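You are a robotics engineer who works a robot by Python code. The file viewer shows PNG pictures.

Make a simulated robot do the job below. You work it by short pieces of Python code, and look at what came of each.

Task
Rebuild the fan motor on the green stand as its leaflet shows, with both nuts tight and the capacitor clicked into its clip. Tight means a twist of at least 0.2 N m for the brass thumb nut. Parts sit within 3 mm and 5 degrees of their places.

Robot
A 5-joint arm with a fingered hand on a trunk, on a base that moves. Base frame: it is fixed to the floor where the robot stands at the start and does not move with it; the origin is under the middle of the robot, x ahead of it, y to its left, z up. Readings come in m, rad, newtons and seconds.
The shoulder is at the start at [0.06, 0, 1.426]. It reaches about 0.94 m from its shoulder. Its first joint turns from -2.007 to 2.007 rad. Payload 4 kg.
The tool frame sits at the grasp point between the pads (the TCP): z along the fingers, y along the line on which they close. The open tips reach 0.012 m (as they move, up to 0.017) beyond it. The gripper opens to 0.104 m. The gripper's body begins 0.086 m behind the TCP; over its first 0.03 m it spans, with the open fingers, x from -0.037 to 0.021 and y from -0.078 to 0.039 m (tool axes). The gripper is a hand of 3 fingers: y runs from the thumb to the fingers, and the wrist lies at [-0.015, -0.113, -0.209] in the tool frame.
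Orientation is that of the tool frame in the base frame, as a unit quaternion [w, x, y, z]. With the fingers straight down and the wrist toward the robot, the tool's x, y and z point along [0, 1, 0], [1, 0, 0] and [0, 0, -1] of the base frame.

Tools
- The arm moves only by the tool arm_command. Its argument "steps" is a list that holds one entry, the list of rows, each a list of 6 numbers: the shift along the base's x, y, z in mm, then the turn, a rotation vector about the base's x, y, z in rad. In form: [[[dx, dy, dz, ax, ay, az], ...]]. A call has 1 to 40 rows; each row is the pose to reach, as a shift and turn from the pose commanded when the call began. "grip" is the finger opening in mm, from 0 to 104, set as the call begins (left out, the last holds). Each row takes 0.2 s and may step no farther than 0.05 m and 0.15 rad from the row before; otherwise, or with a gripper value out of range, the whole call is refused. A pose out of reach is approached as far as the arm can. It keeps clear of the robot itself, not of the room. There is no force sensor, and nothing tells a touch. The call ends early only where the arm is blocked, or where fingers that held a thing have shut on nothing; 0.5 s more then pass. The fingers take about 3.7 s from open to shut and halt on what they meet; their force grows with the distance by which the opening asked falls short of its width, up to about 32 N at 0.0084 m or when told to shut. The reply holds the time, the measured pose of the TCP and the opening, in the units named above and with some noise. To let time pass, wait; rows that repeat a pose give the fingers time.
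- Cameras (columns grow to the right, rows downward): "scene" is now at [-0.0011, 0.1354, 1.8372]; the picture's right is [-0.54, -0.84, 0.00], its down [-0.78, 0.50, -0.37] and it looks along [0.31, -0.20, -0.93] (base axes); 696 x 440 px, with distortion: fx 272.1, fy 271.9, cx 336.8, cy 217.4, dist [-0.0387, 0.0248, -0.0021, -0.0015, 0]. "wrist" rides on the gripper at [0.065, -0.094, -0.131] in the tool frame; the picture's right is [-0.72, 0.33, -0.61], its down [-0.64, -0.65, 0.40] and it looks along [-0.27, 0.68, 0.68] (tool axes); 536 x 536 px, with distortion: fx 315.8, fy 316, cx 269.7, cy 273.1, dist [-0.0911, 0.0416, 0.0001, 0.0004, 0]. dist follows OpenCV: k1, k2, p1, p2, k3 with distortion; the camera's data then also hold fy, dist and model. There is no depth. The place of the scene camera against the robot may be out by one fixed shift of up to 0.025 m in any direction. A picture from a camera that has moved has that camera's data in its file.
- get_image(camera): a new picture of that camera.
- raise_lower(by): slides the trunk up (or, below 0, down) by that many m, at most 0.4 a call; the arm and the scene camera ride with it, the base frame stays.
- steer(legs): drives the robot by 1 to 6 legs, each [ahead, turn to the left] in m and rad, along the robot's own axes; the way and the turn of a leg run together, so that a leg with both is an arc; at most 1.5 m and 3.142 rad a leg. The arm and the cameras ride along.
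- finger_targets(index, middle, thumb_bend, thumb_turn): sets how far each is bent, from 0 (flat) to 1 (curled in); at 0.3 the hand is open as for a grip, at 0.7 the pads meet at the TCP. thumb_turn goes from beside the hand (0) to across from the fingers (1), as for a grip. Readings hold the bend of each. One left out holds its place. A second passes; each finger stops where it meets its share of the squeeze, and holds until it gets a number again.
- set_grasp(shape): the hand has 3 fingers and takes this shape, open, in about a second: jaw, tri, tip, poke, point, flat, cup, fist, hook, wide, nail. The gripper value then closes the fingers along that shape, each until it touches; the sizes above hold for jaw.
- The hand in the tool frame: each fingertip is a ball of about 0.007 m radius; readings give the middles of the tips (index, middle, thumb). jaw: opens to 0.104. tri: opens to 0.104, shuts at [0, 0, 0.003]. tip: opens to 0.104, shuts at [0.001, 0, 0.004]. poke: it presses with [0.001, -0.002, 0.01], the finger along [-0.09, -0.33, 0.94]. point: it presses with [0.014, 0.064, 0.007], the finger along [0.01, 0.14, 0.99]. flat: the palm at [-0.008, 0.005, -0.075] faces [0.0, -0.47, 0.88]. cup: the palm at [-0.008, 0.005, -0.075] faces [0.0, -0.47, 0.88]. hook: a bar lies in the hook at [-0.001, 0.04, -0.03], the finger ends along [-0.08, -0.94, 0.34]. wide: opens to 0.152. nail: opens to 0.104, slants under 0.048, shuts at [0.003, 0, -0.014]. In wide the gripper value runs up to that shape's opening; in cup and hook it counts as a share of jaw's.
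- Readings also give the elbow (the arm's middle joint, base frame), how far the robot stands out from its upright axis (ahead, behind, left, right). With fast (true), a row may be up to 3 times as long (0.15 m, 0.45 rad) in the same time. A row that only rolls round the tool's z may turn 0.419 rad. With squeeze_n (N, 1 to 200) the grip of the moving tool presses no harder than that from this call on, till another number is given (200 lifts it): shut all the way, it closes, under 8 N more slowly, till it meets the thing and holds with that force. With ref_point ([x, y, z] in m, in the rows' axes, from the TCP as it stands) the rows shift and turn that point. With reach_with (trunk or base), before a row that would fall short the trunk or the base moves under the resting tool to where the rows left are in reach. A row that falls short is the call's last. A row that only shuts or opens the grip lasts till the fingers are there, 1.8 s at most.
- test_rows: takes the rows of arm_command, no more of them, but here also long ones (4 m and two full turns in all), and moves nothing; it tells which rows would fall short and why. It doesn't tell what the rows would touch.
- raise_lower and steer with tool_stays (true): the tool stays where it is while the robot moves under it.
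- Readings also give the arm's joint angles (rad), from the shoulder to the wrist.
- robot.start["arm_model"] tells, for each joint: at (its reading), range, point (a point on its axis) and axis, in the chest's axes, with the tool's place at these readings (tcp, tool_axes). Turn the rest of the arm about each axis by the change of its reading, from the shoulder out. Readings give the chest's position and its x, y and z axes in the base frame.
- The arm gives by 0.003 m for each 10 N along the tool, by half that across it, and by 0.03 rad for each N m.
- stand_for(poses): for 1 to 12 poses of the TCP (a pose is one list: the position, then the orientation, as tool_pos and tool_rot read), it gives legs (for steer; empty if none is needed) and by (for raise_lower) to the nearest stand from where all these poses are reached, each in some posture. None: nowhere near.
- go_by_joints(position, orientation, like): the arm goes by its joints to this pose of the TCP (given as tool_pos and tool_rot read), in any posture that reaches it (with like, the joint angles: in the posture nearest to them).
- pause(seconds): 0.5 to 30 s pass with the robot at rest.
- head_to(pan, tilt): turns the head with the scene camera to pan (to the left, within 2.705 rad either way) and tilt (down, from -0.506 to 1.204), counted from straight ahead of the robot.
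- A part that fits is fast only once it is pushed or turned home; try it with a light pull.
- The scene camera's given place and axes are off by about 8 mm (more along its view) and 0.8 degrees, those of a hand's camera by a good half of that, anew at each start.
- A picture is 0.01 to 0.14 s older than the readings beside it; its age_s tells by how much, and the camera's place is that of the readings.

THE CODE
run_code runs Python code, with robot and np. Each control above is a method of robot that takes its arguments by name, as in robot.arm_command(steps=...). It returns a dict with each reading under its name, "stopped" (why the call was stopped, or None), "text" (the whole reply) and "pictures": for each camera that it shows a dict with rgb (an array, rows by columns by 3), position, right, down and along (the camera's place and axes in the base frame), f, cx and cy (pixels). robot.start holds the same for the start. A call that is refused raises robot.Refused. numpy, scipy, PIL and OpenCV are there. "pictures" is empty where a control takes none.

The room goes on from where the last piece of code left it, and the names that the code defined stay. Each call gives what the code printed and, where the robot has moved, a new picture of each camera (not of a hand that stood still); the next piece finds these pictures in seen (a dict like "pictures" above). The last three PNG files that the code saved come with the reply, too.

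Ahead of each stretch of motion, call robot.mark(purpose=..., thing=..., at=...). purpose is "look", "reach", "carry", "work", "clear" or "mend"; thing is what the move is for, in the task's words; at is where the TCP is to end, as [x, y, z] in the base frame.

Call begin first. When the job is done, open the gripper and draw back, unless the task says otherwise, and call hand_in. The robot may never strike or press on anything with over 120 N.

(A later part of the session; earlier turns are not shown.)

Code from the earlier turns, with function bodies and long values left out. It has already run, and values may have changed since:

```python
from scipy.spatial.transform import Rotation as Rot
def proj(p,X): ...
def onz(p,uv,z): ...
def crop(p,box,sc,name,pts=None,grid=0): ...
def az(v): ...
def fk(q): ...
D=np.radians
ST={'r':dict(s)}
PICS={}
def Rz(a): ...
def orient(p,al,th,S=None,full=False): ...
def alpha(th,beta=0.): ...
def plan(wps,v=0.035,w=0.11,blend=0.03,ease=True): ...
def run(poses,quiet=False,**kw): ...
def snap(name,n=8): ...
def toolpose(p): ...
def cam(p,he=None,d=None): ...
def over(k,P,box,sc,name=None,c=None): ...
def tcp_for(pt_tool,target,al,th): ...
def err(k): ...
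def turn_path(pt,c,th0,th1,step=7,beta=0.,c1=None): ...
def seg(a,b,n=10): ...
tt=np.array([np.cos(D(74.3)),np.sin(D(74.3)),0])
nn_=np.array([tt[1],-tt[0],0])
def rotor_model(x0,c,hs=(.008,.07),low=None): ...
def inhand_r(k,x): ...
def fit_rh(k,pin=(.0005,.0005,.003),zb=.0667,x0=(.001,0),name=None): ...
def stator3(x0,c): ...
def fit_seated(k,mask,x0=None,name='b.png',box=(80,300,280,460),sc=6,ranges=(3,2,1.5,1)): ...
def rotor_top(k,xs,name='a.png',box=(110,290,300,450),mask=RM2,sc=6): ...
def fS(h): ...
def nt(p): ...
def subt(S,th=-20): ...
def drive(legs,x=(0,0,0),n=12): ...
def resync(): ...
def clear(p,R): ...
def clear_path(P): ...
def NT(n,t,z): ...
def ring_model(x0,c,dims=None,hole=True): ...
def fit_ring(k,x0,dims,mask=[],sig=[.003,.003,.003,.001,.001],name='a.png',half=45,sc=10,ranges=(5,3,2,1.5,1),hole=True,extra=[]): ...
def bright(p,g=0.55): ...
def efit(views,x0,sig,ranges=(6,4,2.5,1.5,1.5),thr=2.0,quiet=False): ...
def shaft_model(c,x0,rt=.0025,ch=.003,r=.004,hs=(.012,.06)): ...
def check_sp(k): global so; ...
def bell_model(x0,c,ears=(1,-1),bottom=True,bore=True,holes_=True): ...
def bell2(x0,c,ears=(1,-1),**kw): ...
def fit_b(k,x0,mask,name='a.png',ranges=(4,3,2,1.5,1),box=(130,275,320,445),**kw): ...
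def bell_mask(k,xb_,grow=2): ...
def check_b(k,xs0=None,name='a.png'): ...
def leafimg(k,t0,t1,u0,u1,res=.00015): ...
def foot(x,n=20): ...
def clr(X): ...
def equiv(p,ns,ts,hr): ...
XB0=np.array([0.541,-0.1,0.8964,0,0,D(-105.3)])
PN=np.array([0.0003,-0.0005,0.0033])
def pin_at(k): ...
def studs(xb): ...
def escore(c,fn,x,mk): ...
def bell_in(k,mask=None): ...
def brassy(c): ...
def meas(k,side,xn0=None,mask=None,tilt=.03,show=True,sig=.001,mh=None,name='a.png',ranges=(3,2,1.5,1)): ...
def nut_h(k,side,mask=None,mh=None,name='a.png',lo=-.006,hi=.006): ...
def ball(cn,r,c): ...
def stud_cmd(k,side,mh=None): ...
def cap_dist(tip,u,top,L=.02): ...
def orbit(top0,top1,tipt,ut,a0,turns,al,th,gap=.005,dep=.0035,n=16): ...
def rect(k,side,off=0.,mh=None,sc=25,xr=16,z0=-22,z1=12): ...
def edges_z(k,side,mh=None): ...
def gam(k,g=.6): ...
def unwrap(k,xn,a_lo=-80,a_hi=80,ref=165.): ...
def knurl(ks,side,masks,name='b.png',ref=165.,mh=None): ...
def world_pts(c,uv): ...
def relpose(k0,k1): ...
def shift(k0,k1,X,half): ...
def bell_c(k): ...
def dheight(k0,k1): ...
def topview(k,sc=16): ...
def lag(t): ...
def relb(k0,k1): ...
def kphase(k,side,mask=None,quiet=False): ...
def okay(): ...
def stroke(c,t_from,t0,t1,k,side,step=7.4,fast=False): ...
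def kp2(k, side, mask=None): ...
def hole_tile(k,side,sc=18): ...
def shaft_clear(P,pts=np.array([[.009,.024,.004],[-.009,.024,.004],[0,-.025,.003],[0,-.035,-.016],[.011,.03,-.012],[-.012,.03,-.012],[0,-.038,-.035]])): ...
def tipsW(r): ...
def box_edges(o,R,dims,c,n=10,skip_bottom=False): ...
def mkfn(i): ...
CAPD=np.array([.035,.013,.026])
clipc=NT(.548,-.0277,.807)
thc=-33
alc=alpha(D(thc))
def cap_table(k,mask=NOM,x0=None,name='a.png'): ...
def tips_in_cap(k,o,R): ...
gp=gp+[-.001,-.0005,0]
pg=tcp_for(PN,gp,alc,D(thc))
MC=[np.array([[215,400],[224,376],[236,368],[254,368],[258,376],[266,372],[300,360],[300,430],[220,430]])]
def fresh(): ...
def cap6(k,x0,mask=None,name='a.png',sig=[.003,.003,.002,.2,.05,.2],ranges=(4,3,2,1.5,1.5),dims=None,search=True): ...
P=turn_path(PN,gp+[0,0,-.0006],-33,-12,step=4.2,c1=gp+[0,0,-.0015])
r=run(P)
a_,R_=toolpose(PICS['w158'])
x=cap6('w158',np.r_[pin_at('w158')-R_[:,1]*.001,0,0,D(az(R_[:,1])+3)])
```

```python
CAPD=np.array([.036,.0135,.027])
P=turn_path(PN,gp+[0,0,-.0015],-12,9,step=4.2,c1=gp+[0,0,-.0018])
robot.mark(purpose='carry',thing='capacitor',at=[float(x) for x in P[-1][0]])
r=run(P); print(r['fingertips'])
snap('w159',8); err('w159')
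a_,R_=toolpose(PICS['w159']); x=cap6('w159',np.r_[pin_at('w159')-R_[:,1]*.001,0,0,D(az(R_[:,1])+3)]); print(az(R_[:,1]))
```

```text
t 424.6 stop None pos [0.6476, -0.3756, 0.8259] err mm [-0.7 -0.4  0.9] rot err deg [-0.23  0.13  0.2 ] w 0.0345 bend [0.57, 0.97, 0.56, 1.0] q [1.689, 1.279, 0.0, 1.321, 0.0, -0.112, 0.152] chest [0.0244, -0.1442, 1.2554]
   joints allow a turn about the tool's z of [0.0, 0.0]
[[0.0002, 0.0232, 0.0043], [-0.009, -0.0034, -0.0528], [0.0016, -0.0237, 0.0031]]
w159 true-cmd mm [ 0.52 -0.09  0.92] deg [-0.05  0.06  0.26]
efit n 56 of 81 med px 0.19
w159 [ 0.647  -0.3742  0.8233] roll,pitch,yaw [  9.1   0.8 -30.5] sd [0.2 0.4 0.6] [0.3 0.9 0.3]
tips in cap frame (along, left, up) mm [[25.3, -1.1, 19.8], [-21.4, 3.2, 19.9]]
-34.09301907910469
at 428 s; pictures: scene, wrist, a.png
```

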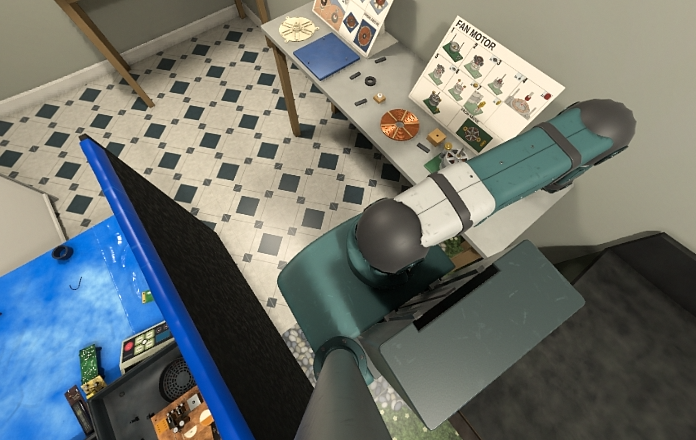

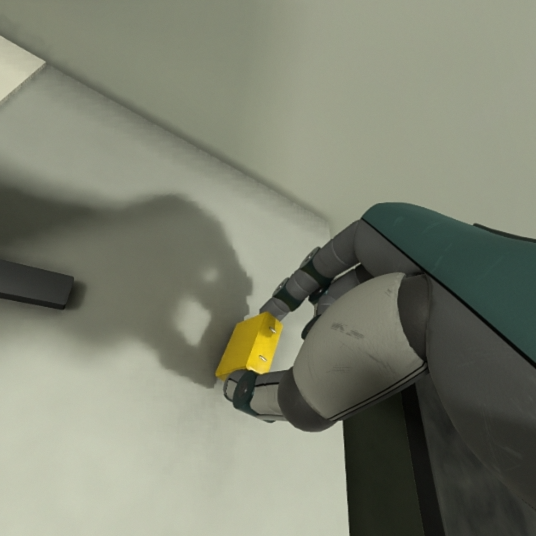

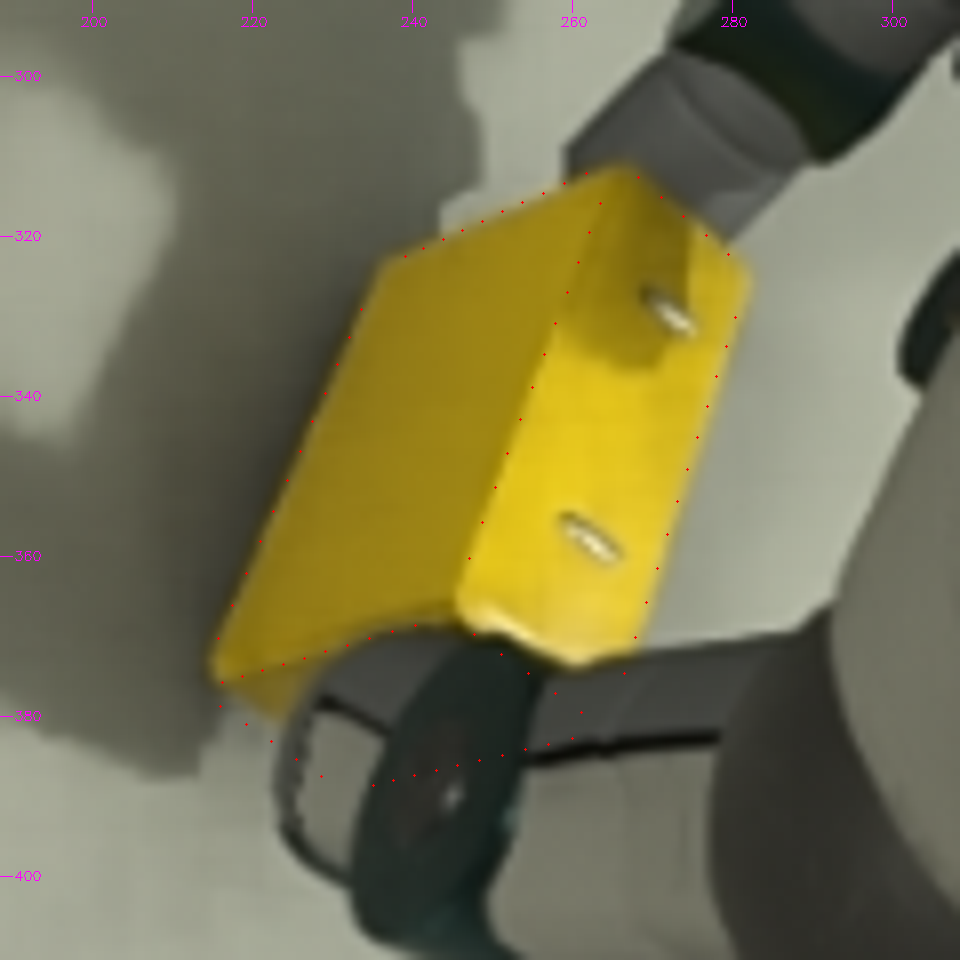

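```python
lf=np.array([np.sin(D(31)),np.cos(D(31)),0])
p1=ST['p']+lf*.004+[0,0,-.0014]
robot.mark(purpose='carry',thing='capacitor',at=[float(x) for x in p1])
r=run(plan([(ST['p']+lf*.001+[0,0,-.0009],),(p1,)],v=.002,blend=0.0005)); print(r['fingertips'])
snap('w160',8); err('w160')
a_,R_=toolpose(PICS['w160']); x=cap6('w160',np.r_[pin_at('w160')-R_[:,1]*.001,0,0,D(az(R_[:,1])+3)]); print(az(R_[:,1]))
```

```text
t 428.5 stop None pos [0.6504, -0.3719, 0.8256] err mm [ 0.1 -0.1  2. ] rot err deg [-0.03 -0.02  0.01] w 0.0326 bend [0.57, 0.97, 0.57, 1.0] q [1.684, 1.281, 0.0, 1.319, 0.0, -0.112, 0.155] chest [0.0245, -0.1442, 1.2554]
   joints allow a turn about the tool's z of [0.0, 0.0]
[[0.0002, 0.0232, 0.0043], [-0.009, -0.0034, -0.0528], [0.0005, -0.0239, 0.003]]
w160 true-cmd mm [ 0.56 -0.44  2.39] deg [ 0.01 -0.04  0.09]
efit n 52 of 81 med px 0.2
w160 [ 0.6487 -0.3706  0.8246] roll,pitch,yaw [ -0.5   0.7 -30.2] sd [0.4 0.5 0.7] [0.3 1.2 0.4]
tips in cap frame (along, left, up) mm [[26.0, -1.1, 18.4], [-21.0, 2.1, 19.2]]
-33.916491818023204
at 431 s; pictures: scene, wrist, a.png
```

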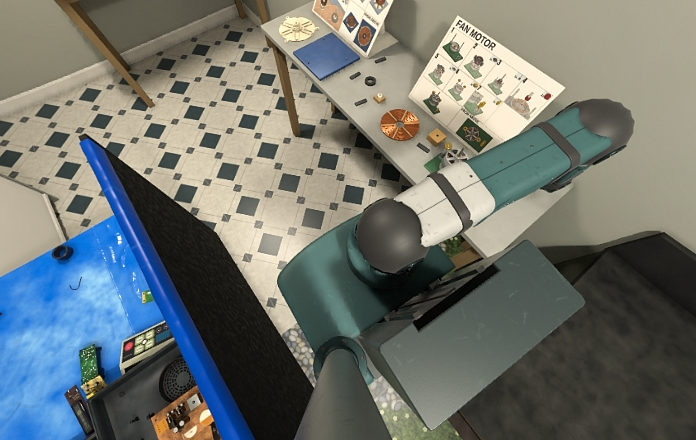

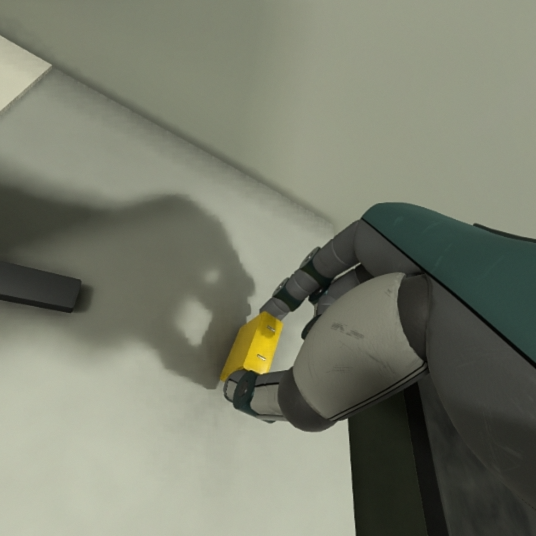

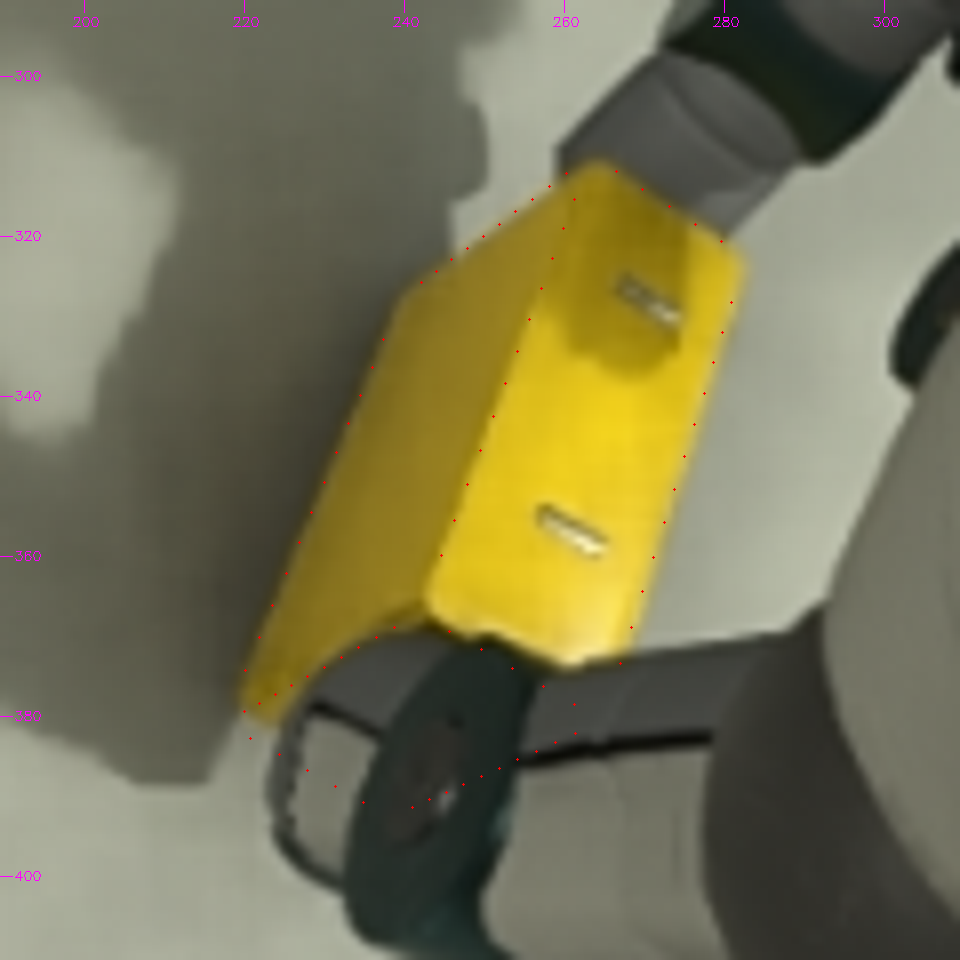

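```python
a_,R_=toolpose(PICS['w160']); Rcap=Rot.from_euler('xyz',[0,0,x[5]]).as_matrix(); hRc=R_.T@Rcap
al9=alpha(D(9)); pin_h=NT(.548,-.0277-.014,.8225+.016+.020); ph=tcp_for(PN,pin_h,al9,D(9))
print(np.degrees(Rot.from_matrix(orient(ph,al9,D(9))@hRc).as_euler('xyz')))
p0=ST['p'].copy()
P=[(p0,ST['R'])]+plan([(p0+[0,0,.035],),(NT(.556,-.09,.872),),(ph,al9,D(9))],v=.025,blend=.02)
print(len(P)); clear_path(P)
robot.mark(purpose='carry',thing='capacitor',at=[float(v) for v in tcp_for(PN,clipc+[0,0,.022],al9,D(9))])
r=run(P,grip=0,squeeze_n=8); print(r['fingertips'])
snap('w161',12); err('w161')
a_,R_=toolpose(PICS['w161']); x=cap6('w161',np.r_[pin_at('w161')-R_[:,1]*.001,0,0,D(az(R_[:,1])+3)]); print(az(R_[:,1]))
crop(gam('w161',.7),(150,280,310,440),6,'b.png',grid=20);
```

```text
[ -0.0231   0.0273 -17.9833]
16
{'wall': np.float64(0.115), 'table': np.float64(0.012), 'coil': np.float64(0.695), 'fan': np.float64(0.108)}
t 434.2 stop None pos [0.5148, -0.1892, 0.8616] err mm [-1.7 -0.  -0.2] rot err deg [-0.09  0.39  0.16] w 0.0322 bend [0.58, 1.0, 0.57, 1.0] q [1.47, 0.96, 0.0, 2.101, 0.0, -0.567, 0.154] chest [0.0246, -0.1442, 1.2554]
   joints allow a turn about the tool's z of [0.0, 0.0]
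[[0.0002, 0.0232, 0.0043], [-0.0088, -0.0021, -0.0582], [0.0005, -0.0239, 0.003]]
w161 true-cmd mm [ 0.05 -0.69  0.33] deg [0.08 0.29 0.11]
efit n 55 of 81 med px 0.14
w161 [ 0.5138 -0.1885  0.861 ] roll,pitch,yaw [  1.9   1.4 -18.9] sd [0.3 0.3 0.6] [0.3 1.  0.3]
tips in cap frame (along, left, up) mm [[26.3, -1.0, 18.4], [-20.7, 1.4, 18.7]]
-21.569890842291255
at 440 s; pictures: scene, wrist, a.png, b.png
```

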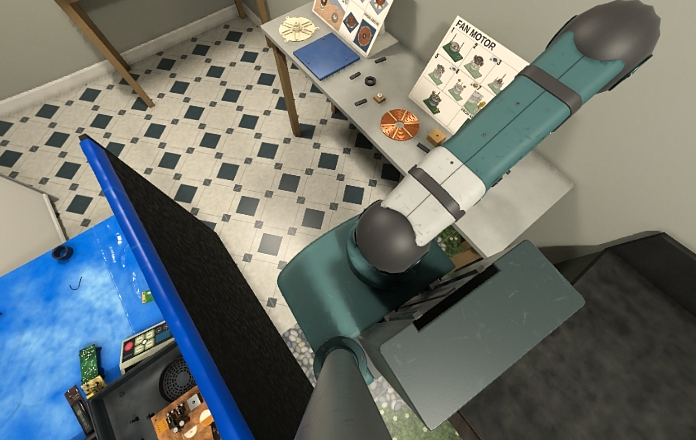

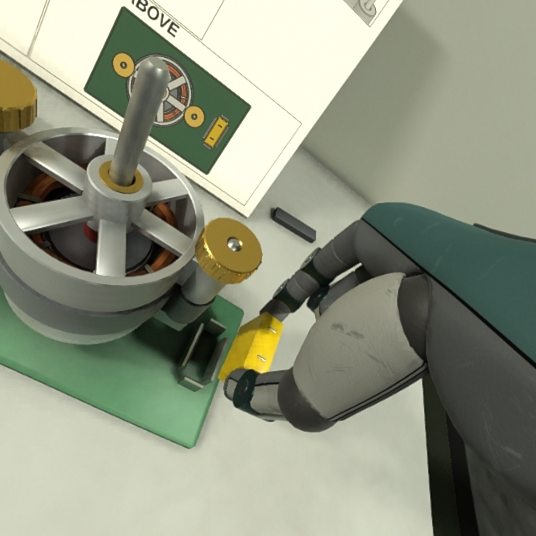

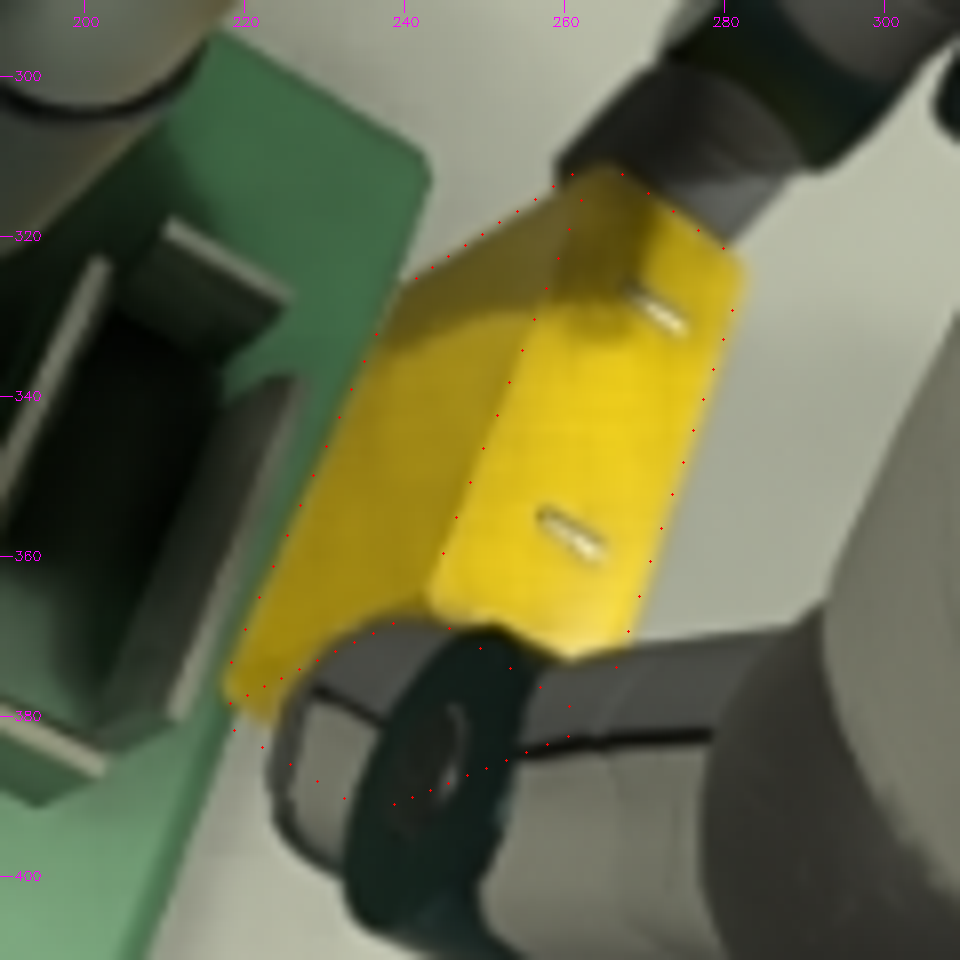

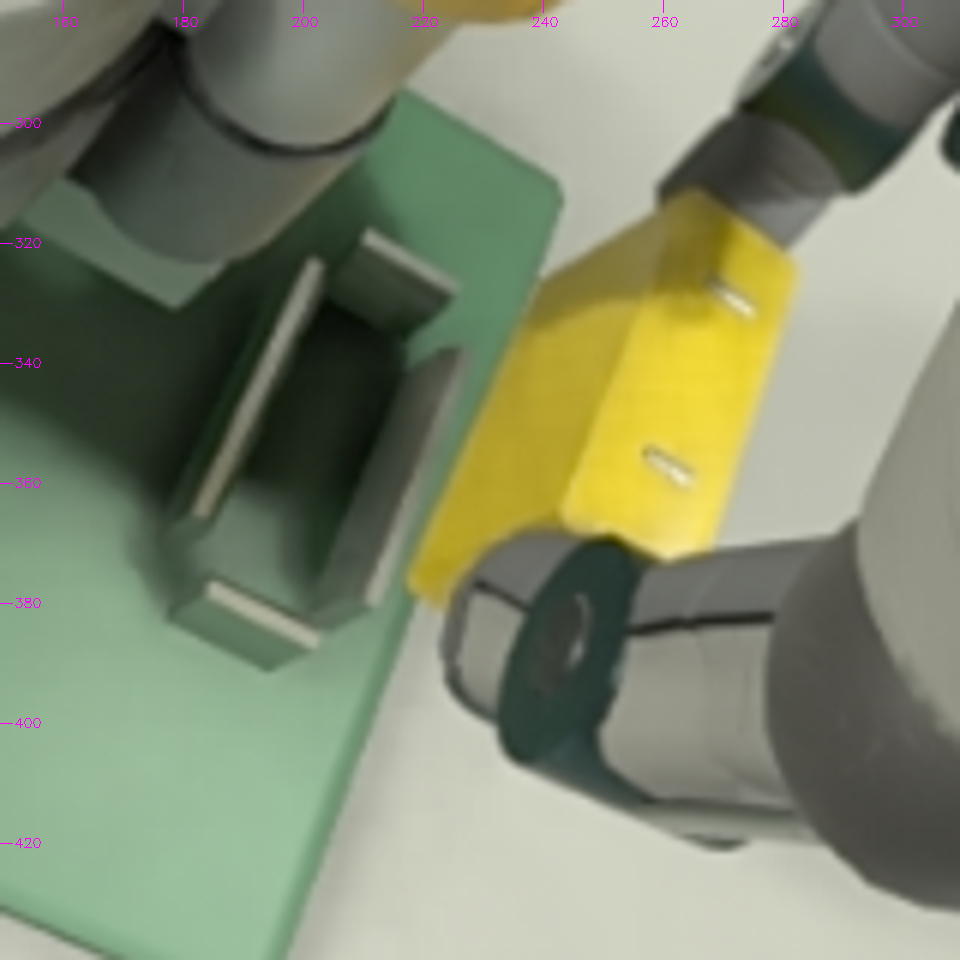

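```python
c=cam('w161')
U=np.array([(210.8,318.5),(225.7,328.0),(202.3,322.8),(182.8,365.2),(184.5,377.3),(202.5,386.5),(211.3,380.2),(227.3,338.0)])
for z in(.8205,.8225,.8245):
    Q=np.array([nt(onz(c,u,z)) for u in U]); print(z,'centre',Q.mean(0).round(4)); 
    if z==.8225: print(((Q-Q.mean(0))*1000).round(1))
for z in(.805,.807,.809):
    Q=np.array([nt(onz(c,u,z)) for u in [(177.5,381.8),(194.2,391.2),(243.5,310.5),(191.5,447)]]); print(z,Q.round(4).tolist())
print('cap',nt(x[:3]), 'pin', nt(pin_at('w161')))
crop(gam('w161',.75),(0,40,300,360),4,'b.png',grid=20);
print(XB0)
```

```text
0.8205 centre [ 0.5494 -0.0285]
0.8225 centre [ 0.5485 -0.0279]
[[ 20.5   5.9]
 [ 20.5  -6.1]
 [ 14.5   9.9]
 [-14.5   9.9]
 [-20.5   5.9]
 [-20.5  -6.1]
 [-14.5 -10.1]
 [ 14.5  -9.1]]
0.8245 centre [ 0.5475 -0.0276]
0.805 [[0.53, -0.024], [0.529, -0.036], [0.6, -0.047], [0.5, -0.047]]
0.807 [[0.529, -0.023], [0.529, -0.035], [0.599, -0.046], [0.5, -0.046]]
0.809 [[0.528, -0.023], [0.528, -0.034], [0.598, -0.045], [0.5, -0.046]]
cap [ 0.546 -0.042] pin [ 0.548 -0.042]
[ 0.541  -0.1     0.8964  0.      0.     -1.8378]
at 440 s; pictures: b.png
```

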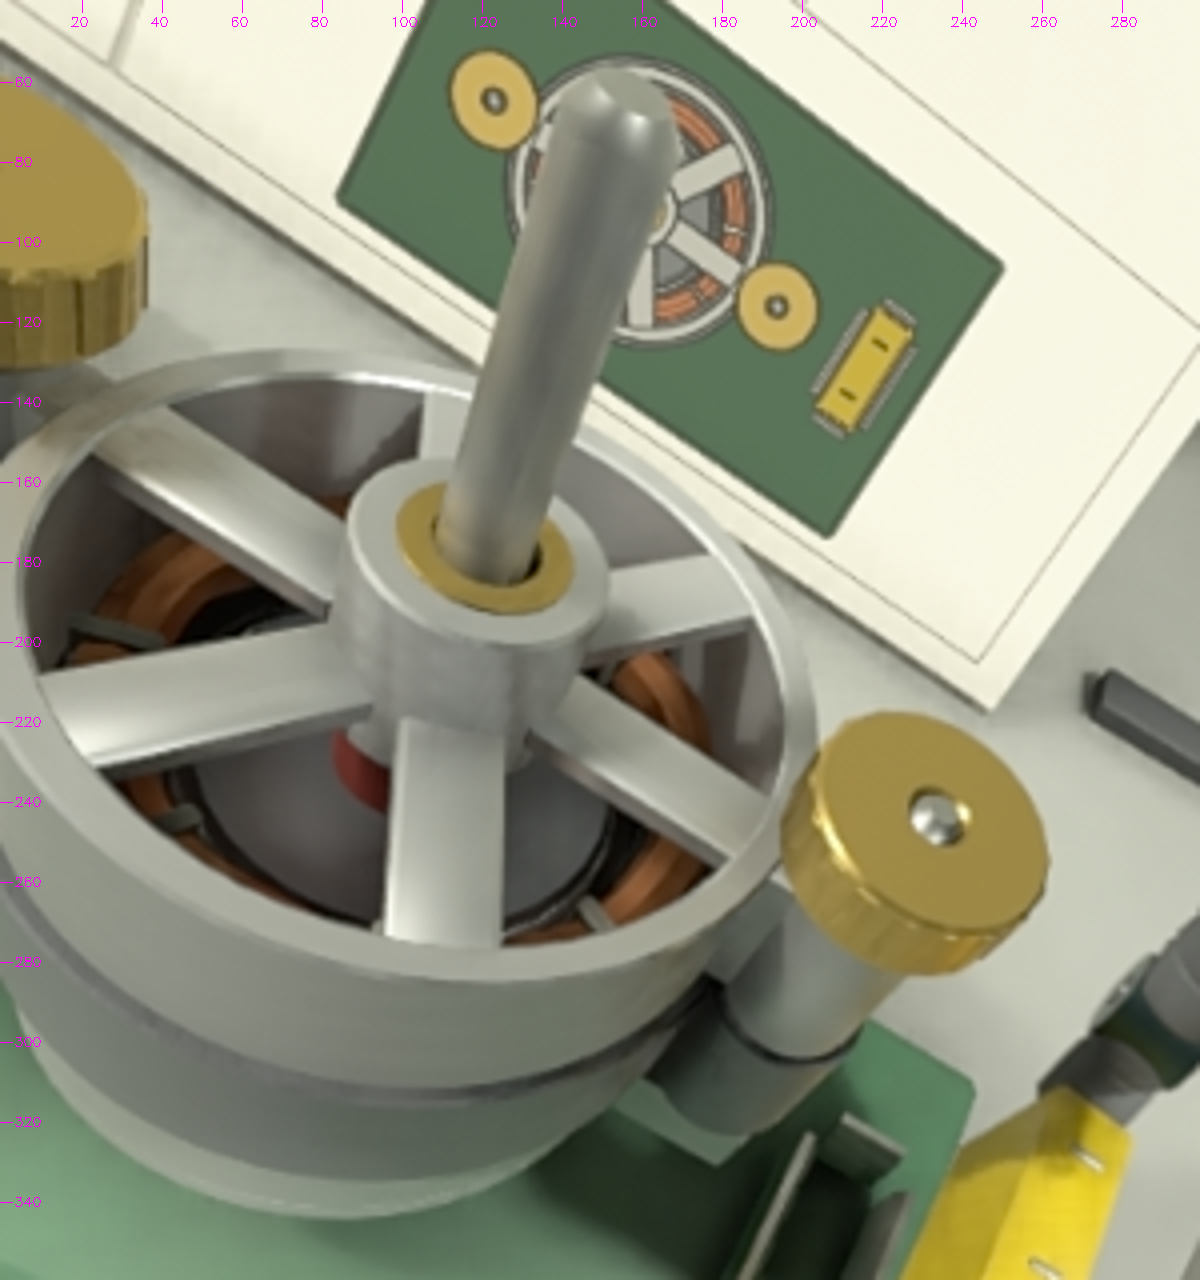

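```python
def ntf(p): return np.array([p@nn_,p@tt,p[2]])
clipm=np.mean([onz(c,u,.8225) for u in U],0); print(ntf(clipm))
a_,R_=toolpose(PICS['w161']); Rc_=Rot.from_euler('xyz',x[3:]).as_matrix(); vd=x[:3]-c['position']; vd/=np.linalg.norm(vd)
base=x[:3]-Rc_@[0,0,.021]+vd*.002; hb=R_.T@(base-a_); hRc=R_.T@Rc_; print(ntf(base),hb)
off=a_-PICS['w161']['cp']; tgt=clipm-off*[1,1,0]; al7=alpha(D(7))
pa=tcp_for(hb,tgt+[0,0,.0015],al7,D(7)); print(pa,np.degrees(Rot.from_matrix(orient(pa,al7,D(7))@hRc).as_euler('xyz')))
P=plan([(pa+[0,0,.007],al7,D(7)),(pa,)],v=.007,blend=.004); print(len(P))
robot.mark(purpose='carry',thing='capacitor',at=[float(v) for v in pa-[0,0,.014]])
r=run(P); print(r['fingertips'])
snap('w162',10); err('w162')
a_,R_=toolpose(PICS['w162']); x=cap6('w162',np.r_[pin_at('w162')-R_[:,1]*.001,0,0,D(az(R_[:,1])+3)]); print(ntf(a_+R_@hb))
def clip_model(x,c=None):
    R=Rz(x[3]); f=lambda a,b:x[:3]+R@[a/1000,b/1000,0]
    return np.vstack([seg(f(20.5,6),f(20.5,-6),6),seg(f(-20.5,6),f(-20.5,-6),6),seg(f(14.5,9.7),f(-14.5,9.7),12),seg(f(14.5,-9.7),f(-14.5,-9.7),12)])
cg=gam('w162',.7); crop(cg,(180,290,310,420),8,'b.png',pts=proj(cg,clip_model(np.r_[clipm,D(-15.5)])[:,:3]),grid=20);
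```

```text
[ 0.5484 -0.028   0.8225]
[ 0.5461 -0.0424  0.8384] [-0.0019 -0.0025  0.0236]
[ 0.5227 -0.1753  0.8477] [  0.7292   1.1295 -15.5559]
5
t 441.0 stop None pos [0.5223, -0.1768, 0.8469] err mm [-0.4 -1.5 -0.8] rot err deg [0.07 0.17 0.12] w 0.0305 bend [0.58, 1.0, 0.59, 1.0] q [1.435, 1.004, 0.0, 2.068, 0.0, -0.574, 0.12] chest [0.0246, -0.1442, 1.2554]
   joints allow a turn about the tool's z of [0.0, 0.0]
[[0.0011, 0.0223, 0.0038], [-0.0088, -0.0021, -0.0582], [-0.0008, -0.0236, 0.0034]]
w162 true-cmd mm [ 0.19  0.06 -0.99] deg [0.17 0.19 0.08]
efit n 52 of 81 med px 0.21
w162 [ 0.5194 -0.1732  0.8458] roll,pitch,yaw [  1.   -0.4 -14.5] sd [0.4 0.4 0.7] [0.3 1.1 0.4]
tips in cap frame (along, left, up) mm [[26.2, -1.2, 17.9], [-19.8, -0.2, 18.7]]
[ 0.5482 -0.0271  0.823 ]
at 446 s; pictures: scene, wrist, a.png, b.png
```

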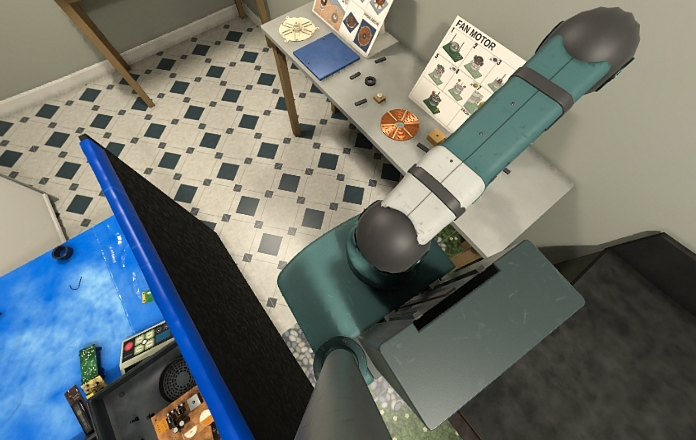

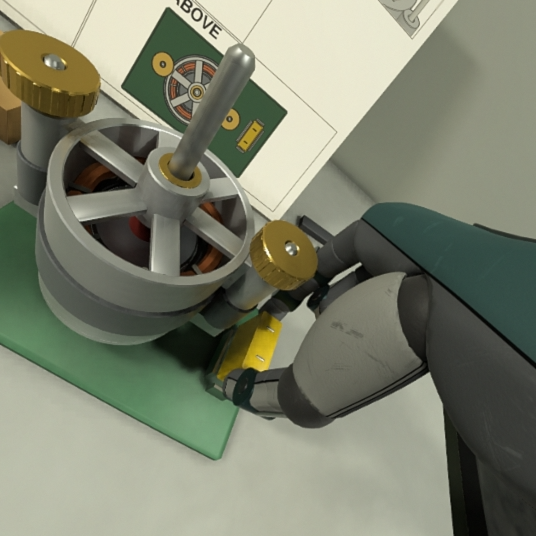

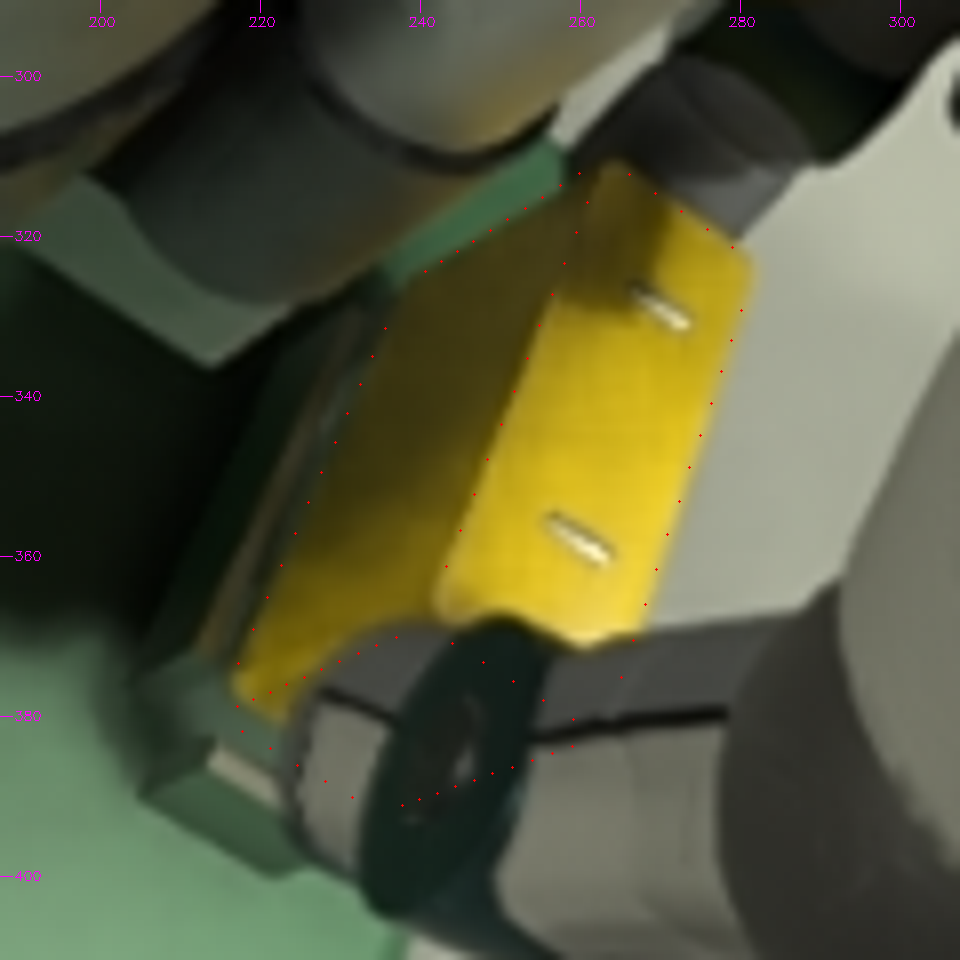

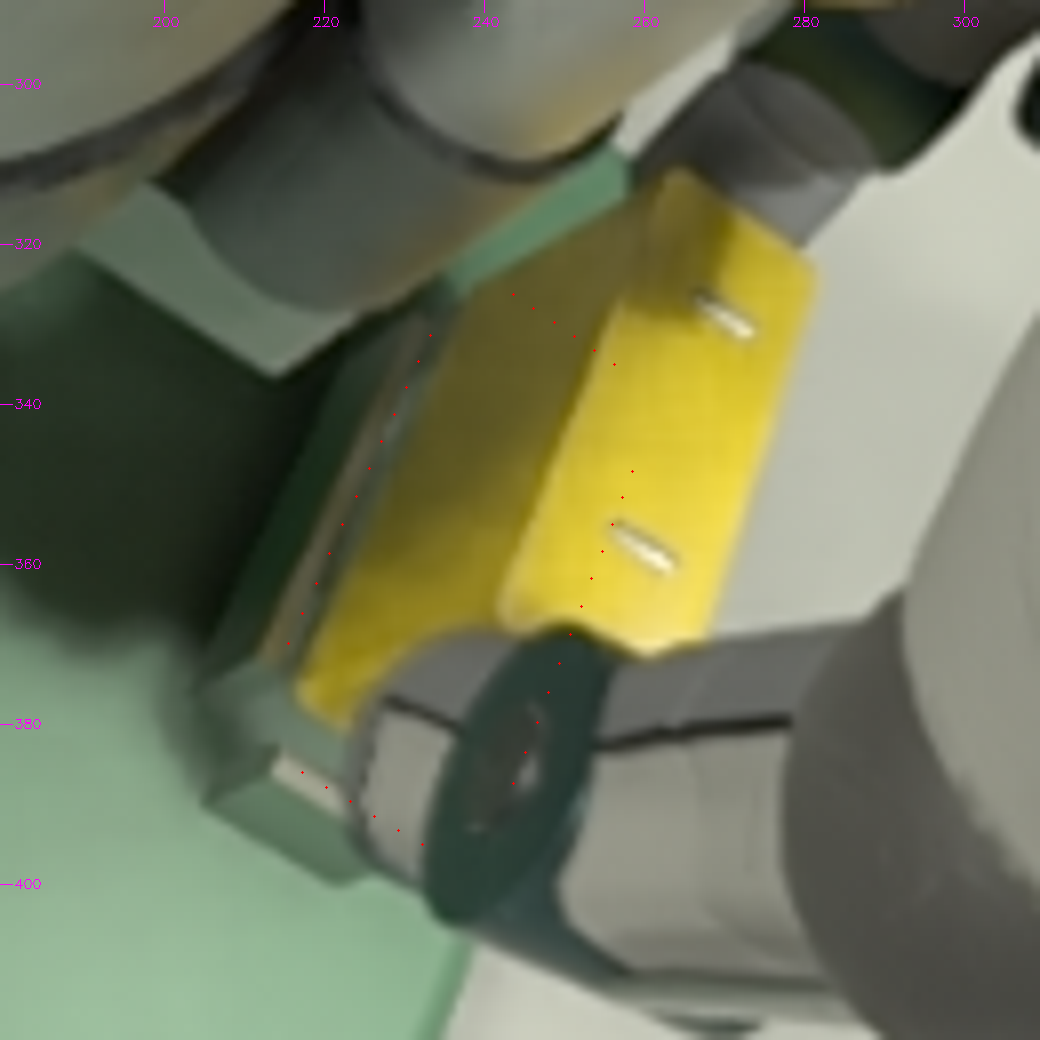

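```python
pb=pa-nn_*.0008-tt*.0003+[0,0,-.010]
robot.mark(purpose='carry',thing='capacitor',at=[float(v) for v in pb])
r=run(plan([(pb,)],v=.003)); print(r['fingertips'])
snap('w163',10); err('w163')
a_,R_=toolpose(PICS['w163']); print(ntf(a_+R_@hb))
cg=gam('w163',.7); crop(cg,(180,290,310,420),8,'b.png',pts=proj(cg,clip_model(np.r_[clipm,D(-15.5)])[:,:3]),grid=20);
```

```text
t 448.0 stop None pos [0.5213, -0.1756, 0.8391] err mm [-0.6 -0.3  1.4] rot err deg [-0.02  0.1   0.05] w 0.0327 bend [0.58, 1.0, 0.58, 1.0] q [1.436, 1.028, 0.0, 2.054, 0.0, -0.588, 0.12] chest [0.0233, -0.1456, 1.2553]
   joints allow a turn about the tool's z of [0.0, 0.0]
[[0.0004, 0.0216, 0.0041], [-0.0088, -0.0021, -0.0582], [0.0, -0.0243, 0.0022]]
w163 true-cmd mm [-2.17  0.1   1.72] deg [0.02 0.13 0.06]
[ 0.5452 -0.0281  0.8157]
at 448 s; pictures: scene, wrist, b.png
```

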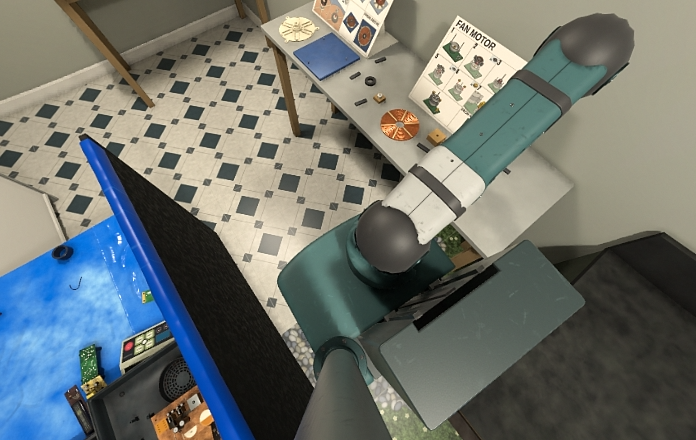

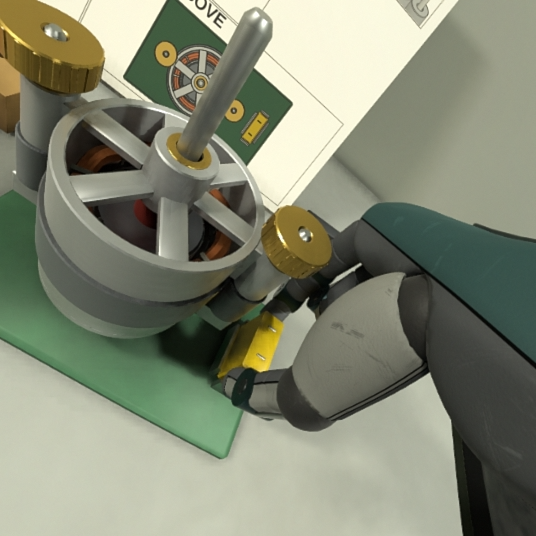

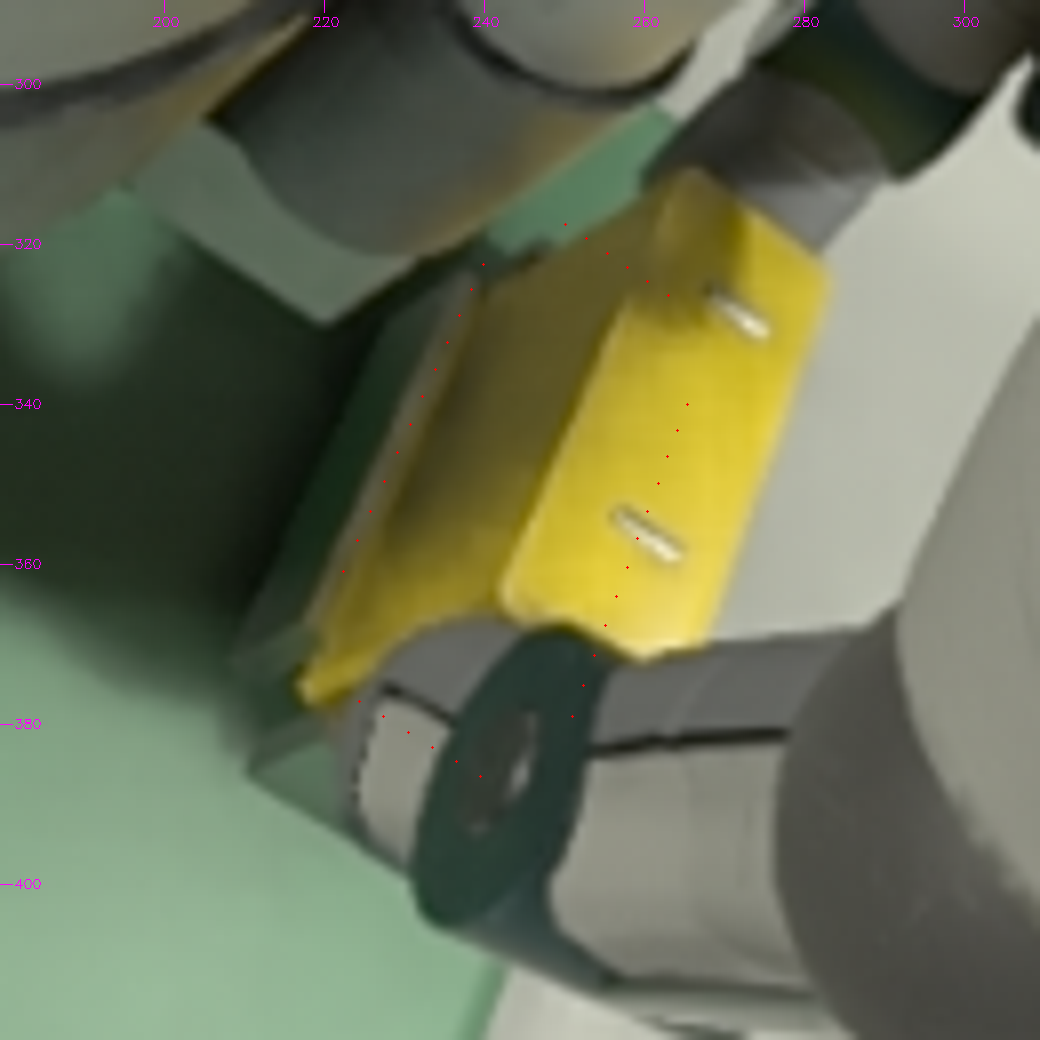

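```python
xb161=bell_in('w161')[0]
def cap_in_clip(k,name='a.png',dims=None):
    xb,sc=bell_in(k); d=xb[:3]-xb161[:3]; dR=Rot.from_euler('xyz',xb[3:]).as_matrix()@Rot.from_euler('xyz',xb161[3:]).as_matrix().T
    cm=clipm+d; c=cam(k); a_,R_=toolpose(PICS[k])
    f=lambda a,b,h=0:cm+Rz(D(-15.5))@[a/1000,b/1000,h/1000]
    mk=MC+[proj(c,np.array([f(16,8),f(-16,8),f(-16,14,-20),f(16,14,-20)]))] if k not in('w161','w162') else MC
    x=cap6(k,np.r_[pin_at(k)-R_[:,1]*.002+[0,0,.002],0,0,D(-15.5)],mask=mk,name=name,search=False,ranges=(3,2,1.5,1.5),dims=dims,sig=[.002,.002,.002,.05,.05,.05])
    Rr=Rot.from_euler('xyz',x[3:]).as_matrix()
    print(' bell shift',(d*1000).round(1),round(sc,1),'| base rel mouth',(ntf(x[:3]-Rr@[0,0,.021]-cm)*1000).round(1),'pinch rel mouth',(ntf(pin_at(k)-cm)*1000).round(1),'cmd z',PICS[k]['cp'][2].round(4))
    return x,cm
for k in('w161','w162','w163'): cap_in_clip(k)
```

```text
efit n 54 of 81 med px 0.19
w161 [ 0.5138 -0.1884  0.8612] roll,pitch,yaw [  1.9   1.6 -19. ] sd [0.3 0.3 0.6] [0.3 1.1 0.4]
tips in cap frame (along, left, up) mm [[26.4, -1.0, 18.2], [-20.7, 1.2, 18.4]]
 bell shift [0. 0. 0.] 38.4 | base rel mouth [ -3.4 -13.6  17.7] pinch rel mouth [ -0.2 -14.4  36.3] cmd z 0.8618
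efit n 56 of 81 med px 0.18
w162 [ 0.5201 -0.1734  0.8458] roll,pitch,yaw [  1.1   1.4 -15.2] sd [0.4 0.4 0.7] [0.3 0.8 0.3]
tips in cap frame (along, left, up) mm [[25.5, -0.8, 18.8], [-20.4, -0.4, 18.1]]
 bell shift [ 0.3  0.4 -1.1] 40.9 | base rel mouth [-1.5  1.7  3.4] pinch rel mouth [ 1.7  0.9 22.1] cmd z 0.8477
efit n 59 of 81 med px 0.21
w163 [ 0.5171 -0.1737  0.839 ] roll,pitch,yaw [ -0.4   1.7 -17.3] sd [0.4 0.4 0.7] [0.3 0.6 0.3]
tips in cap frame (along, left, up) mm [[24.6, -0.3, 18.0], [-21.3, -0.1, 18.6]]
 bell shift [-1.2  0.9 -1.1] 29.6 | base rel mouth [-2.8 -0.1 -3.4] pinch rel mouth [ 0.2 -0.1 14.7] cmd z 0.8377
at 448 s; pictures: a.png
```

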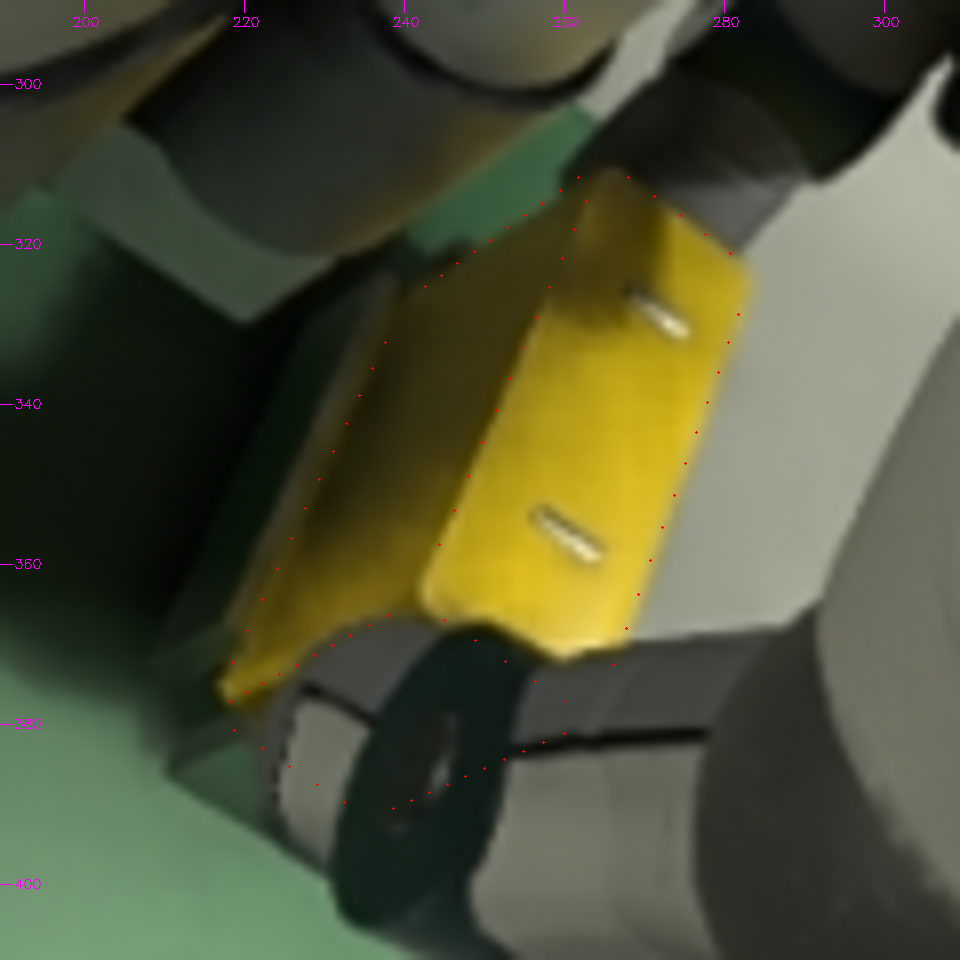

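```python
pc=pb+nn_*.0009+[0,0,-.007]
robot.mark(purpose='work',thing='capacitor',at=[float(v) for v in pc])
r=run(plan([(pc,)],v=.0025),grip=0,squeeze_n=15); print(r['fingertips'])
snap('w164',10); err('w164'); x,cm=cap_in_clip('w164')
cg=gam('w164',.7); crop(cg,(180,280,310,410),8,'b.png',pts=proj(cg,clip_model(np.r_[cm,D(-15.5)])[:,:3]),grid=20);
```

```text
t 449.1 stop None pos [0.5212, -0.1753, 0.8356] err mm [-1.5  0.3  4.9] rot err deg [0.07 0.17 0.06] w 0.0331 bend [0.59, 1.0, 0.58, 1.0] q [1.436, 1.042, 0.0, 2.042, 0.0, -0.588, 0.12] chest [0.0237, -0.1456, 1.2547]
   joints allow a turn about the tool's z of [0.0, 0.0]
[[0.0006, 0.0219, 0.0029], [-0.0088, -0.0021, -0.0582], [0.0, -0.0243, 0.0022]]
w164 true-cmd mm [-1.1  -0.34  5.16] deg [0.03 0.24 0.14]
efit n 51 of 81 med px 0.18
w164 [ 0.5192 -0.1741  0.8363] roll,pitch,yaw [ -2.3   4.4 -17.3] sd [0.5 0.5 0.8] [0.4 0.6 0.3]
tips in cap frame (along, left, up) mm [[24.9, -0.4, 19.5], [-21.2, -0.4, 16.8]]
 bell shift [-1.   0.1 -0.4] 41.0 | base rel mouth [-2.   0.2 -6.7] pinch rel mouth [ 1.9  0.5 10.4] cmd z 0.8307
at 449 s; pictures: scene, wrist, a.png, b.png
```

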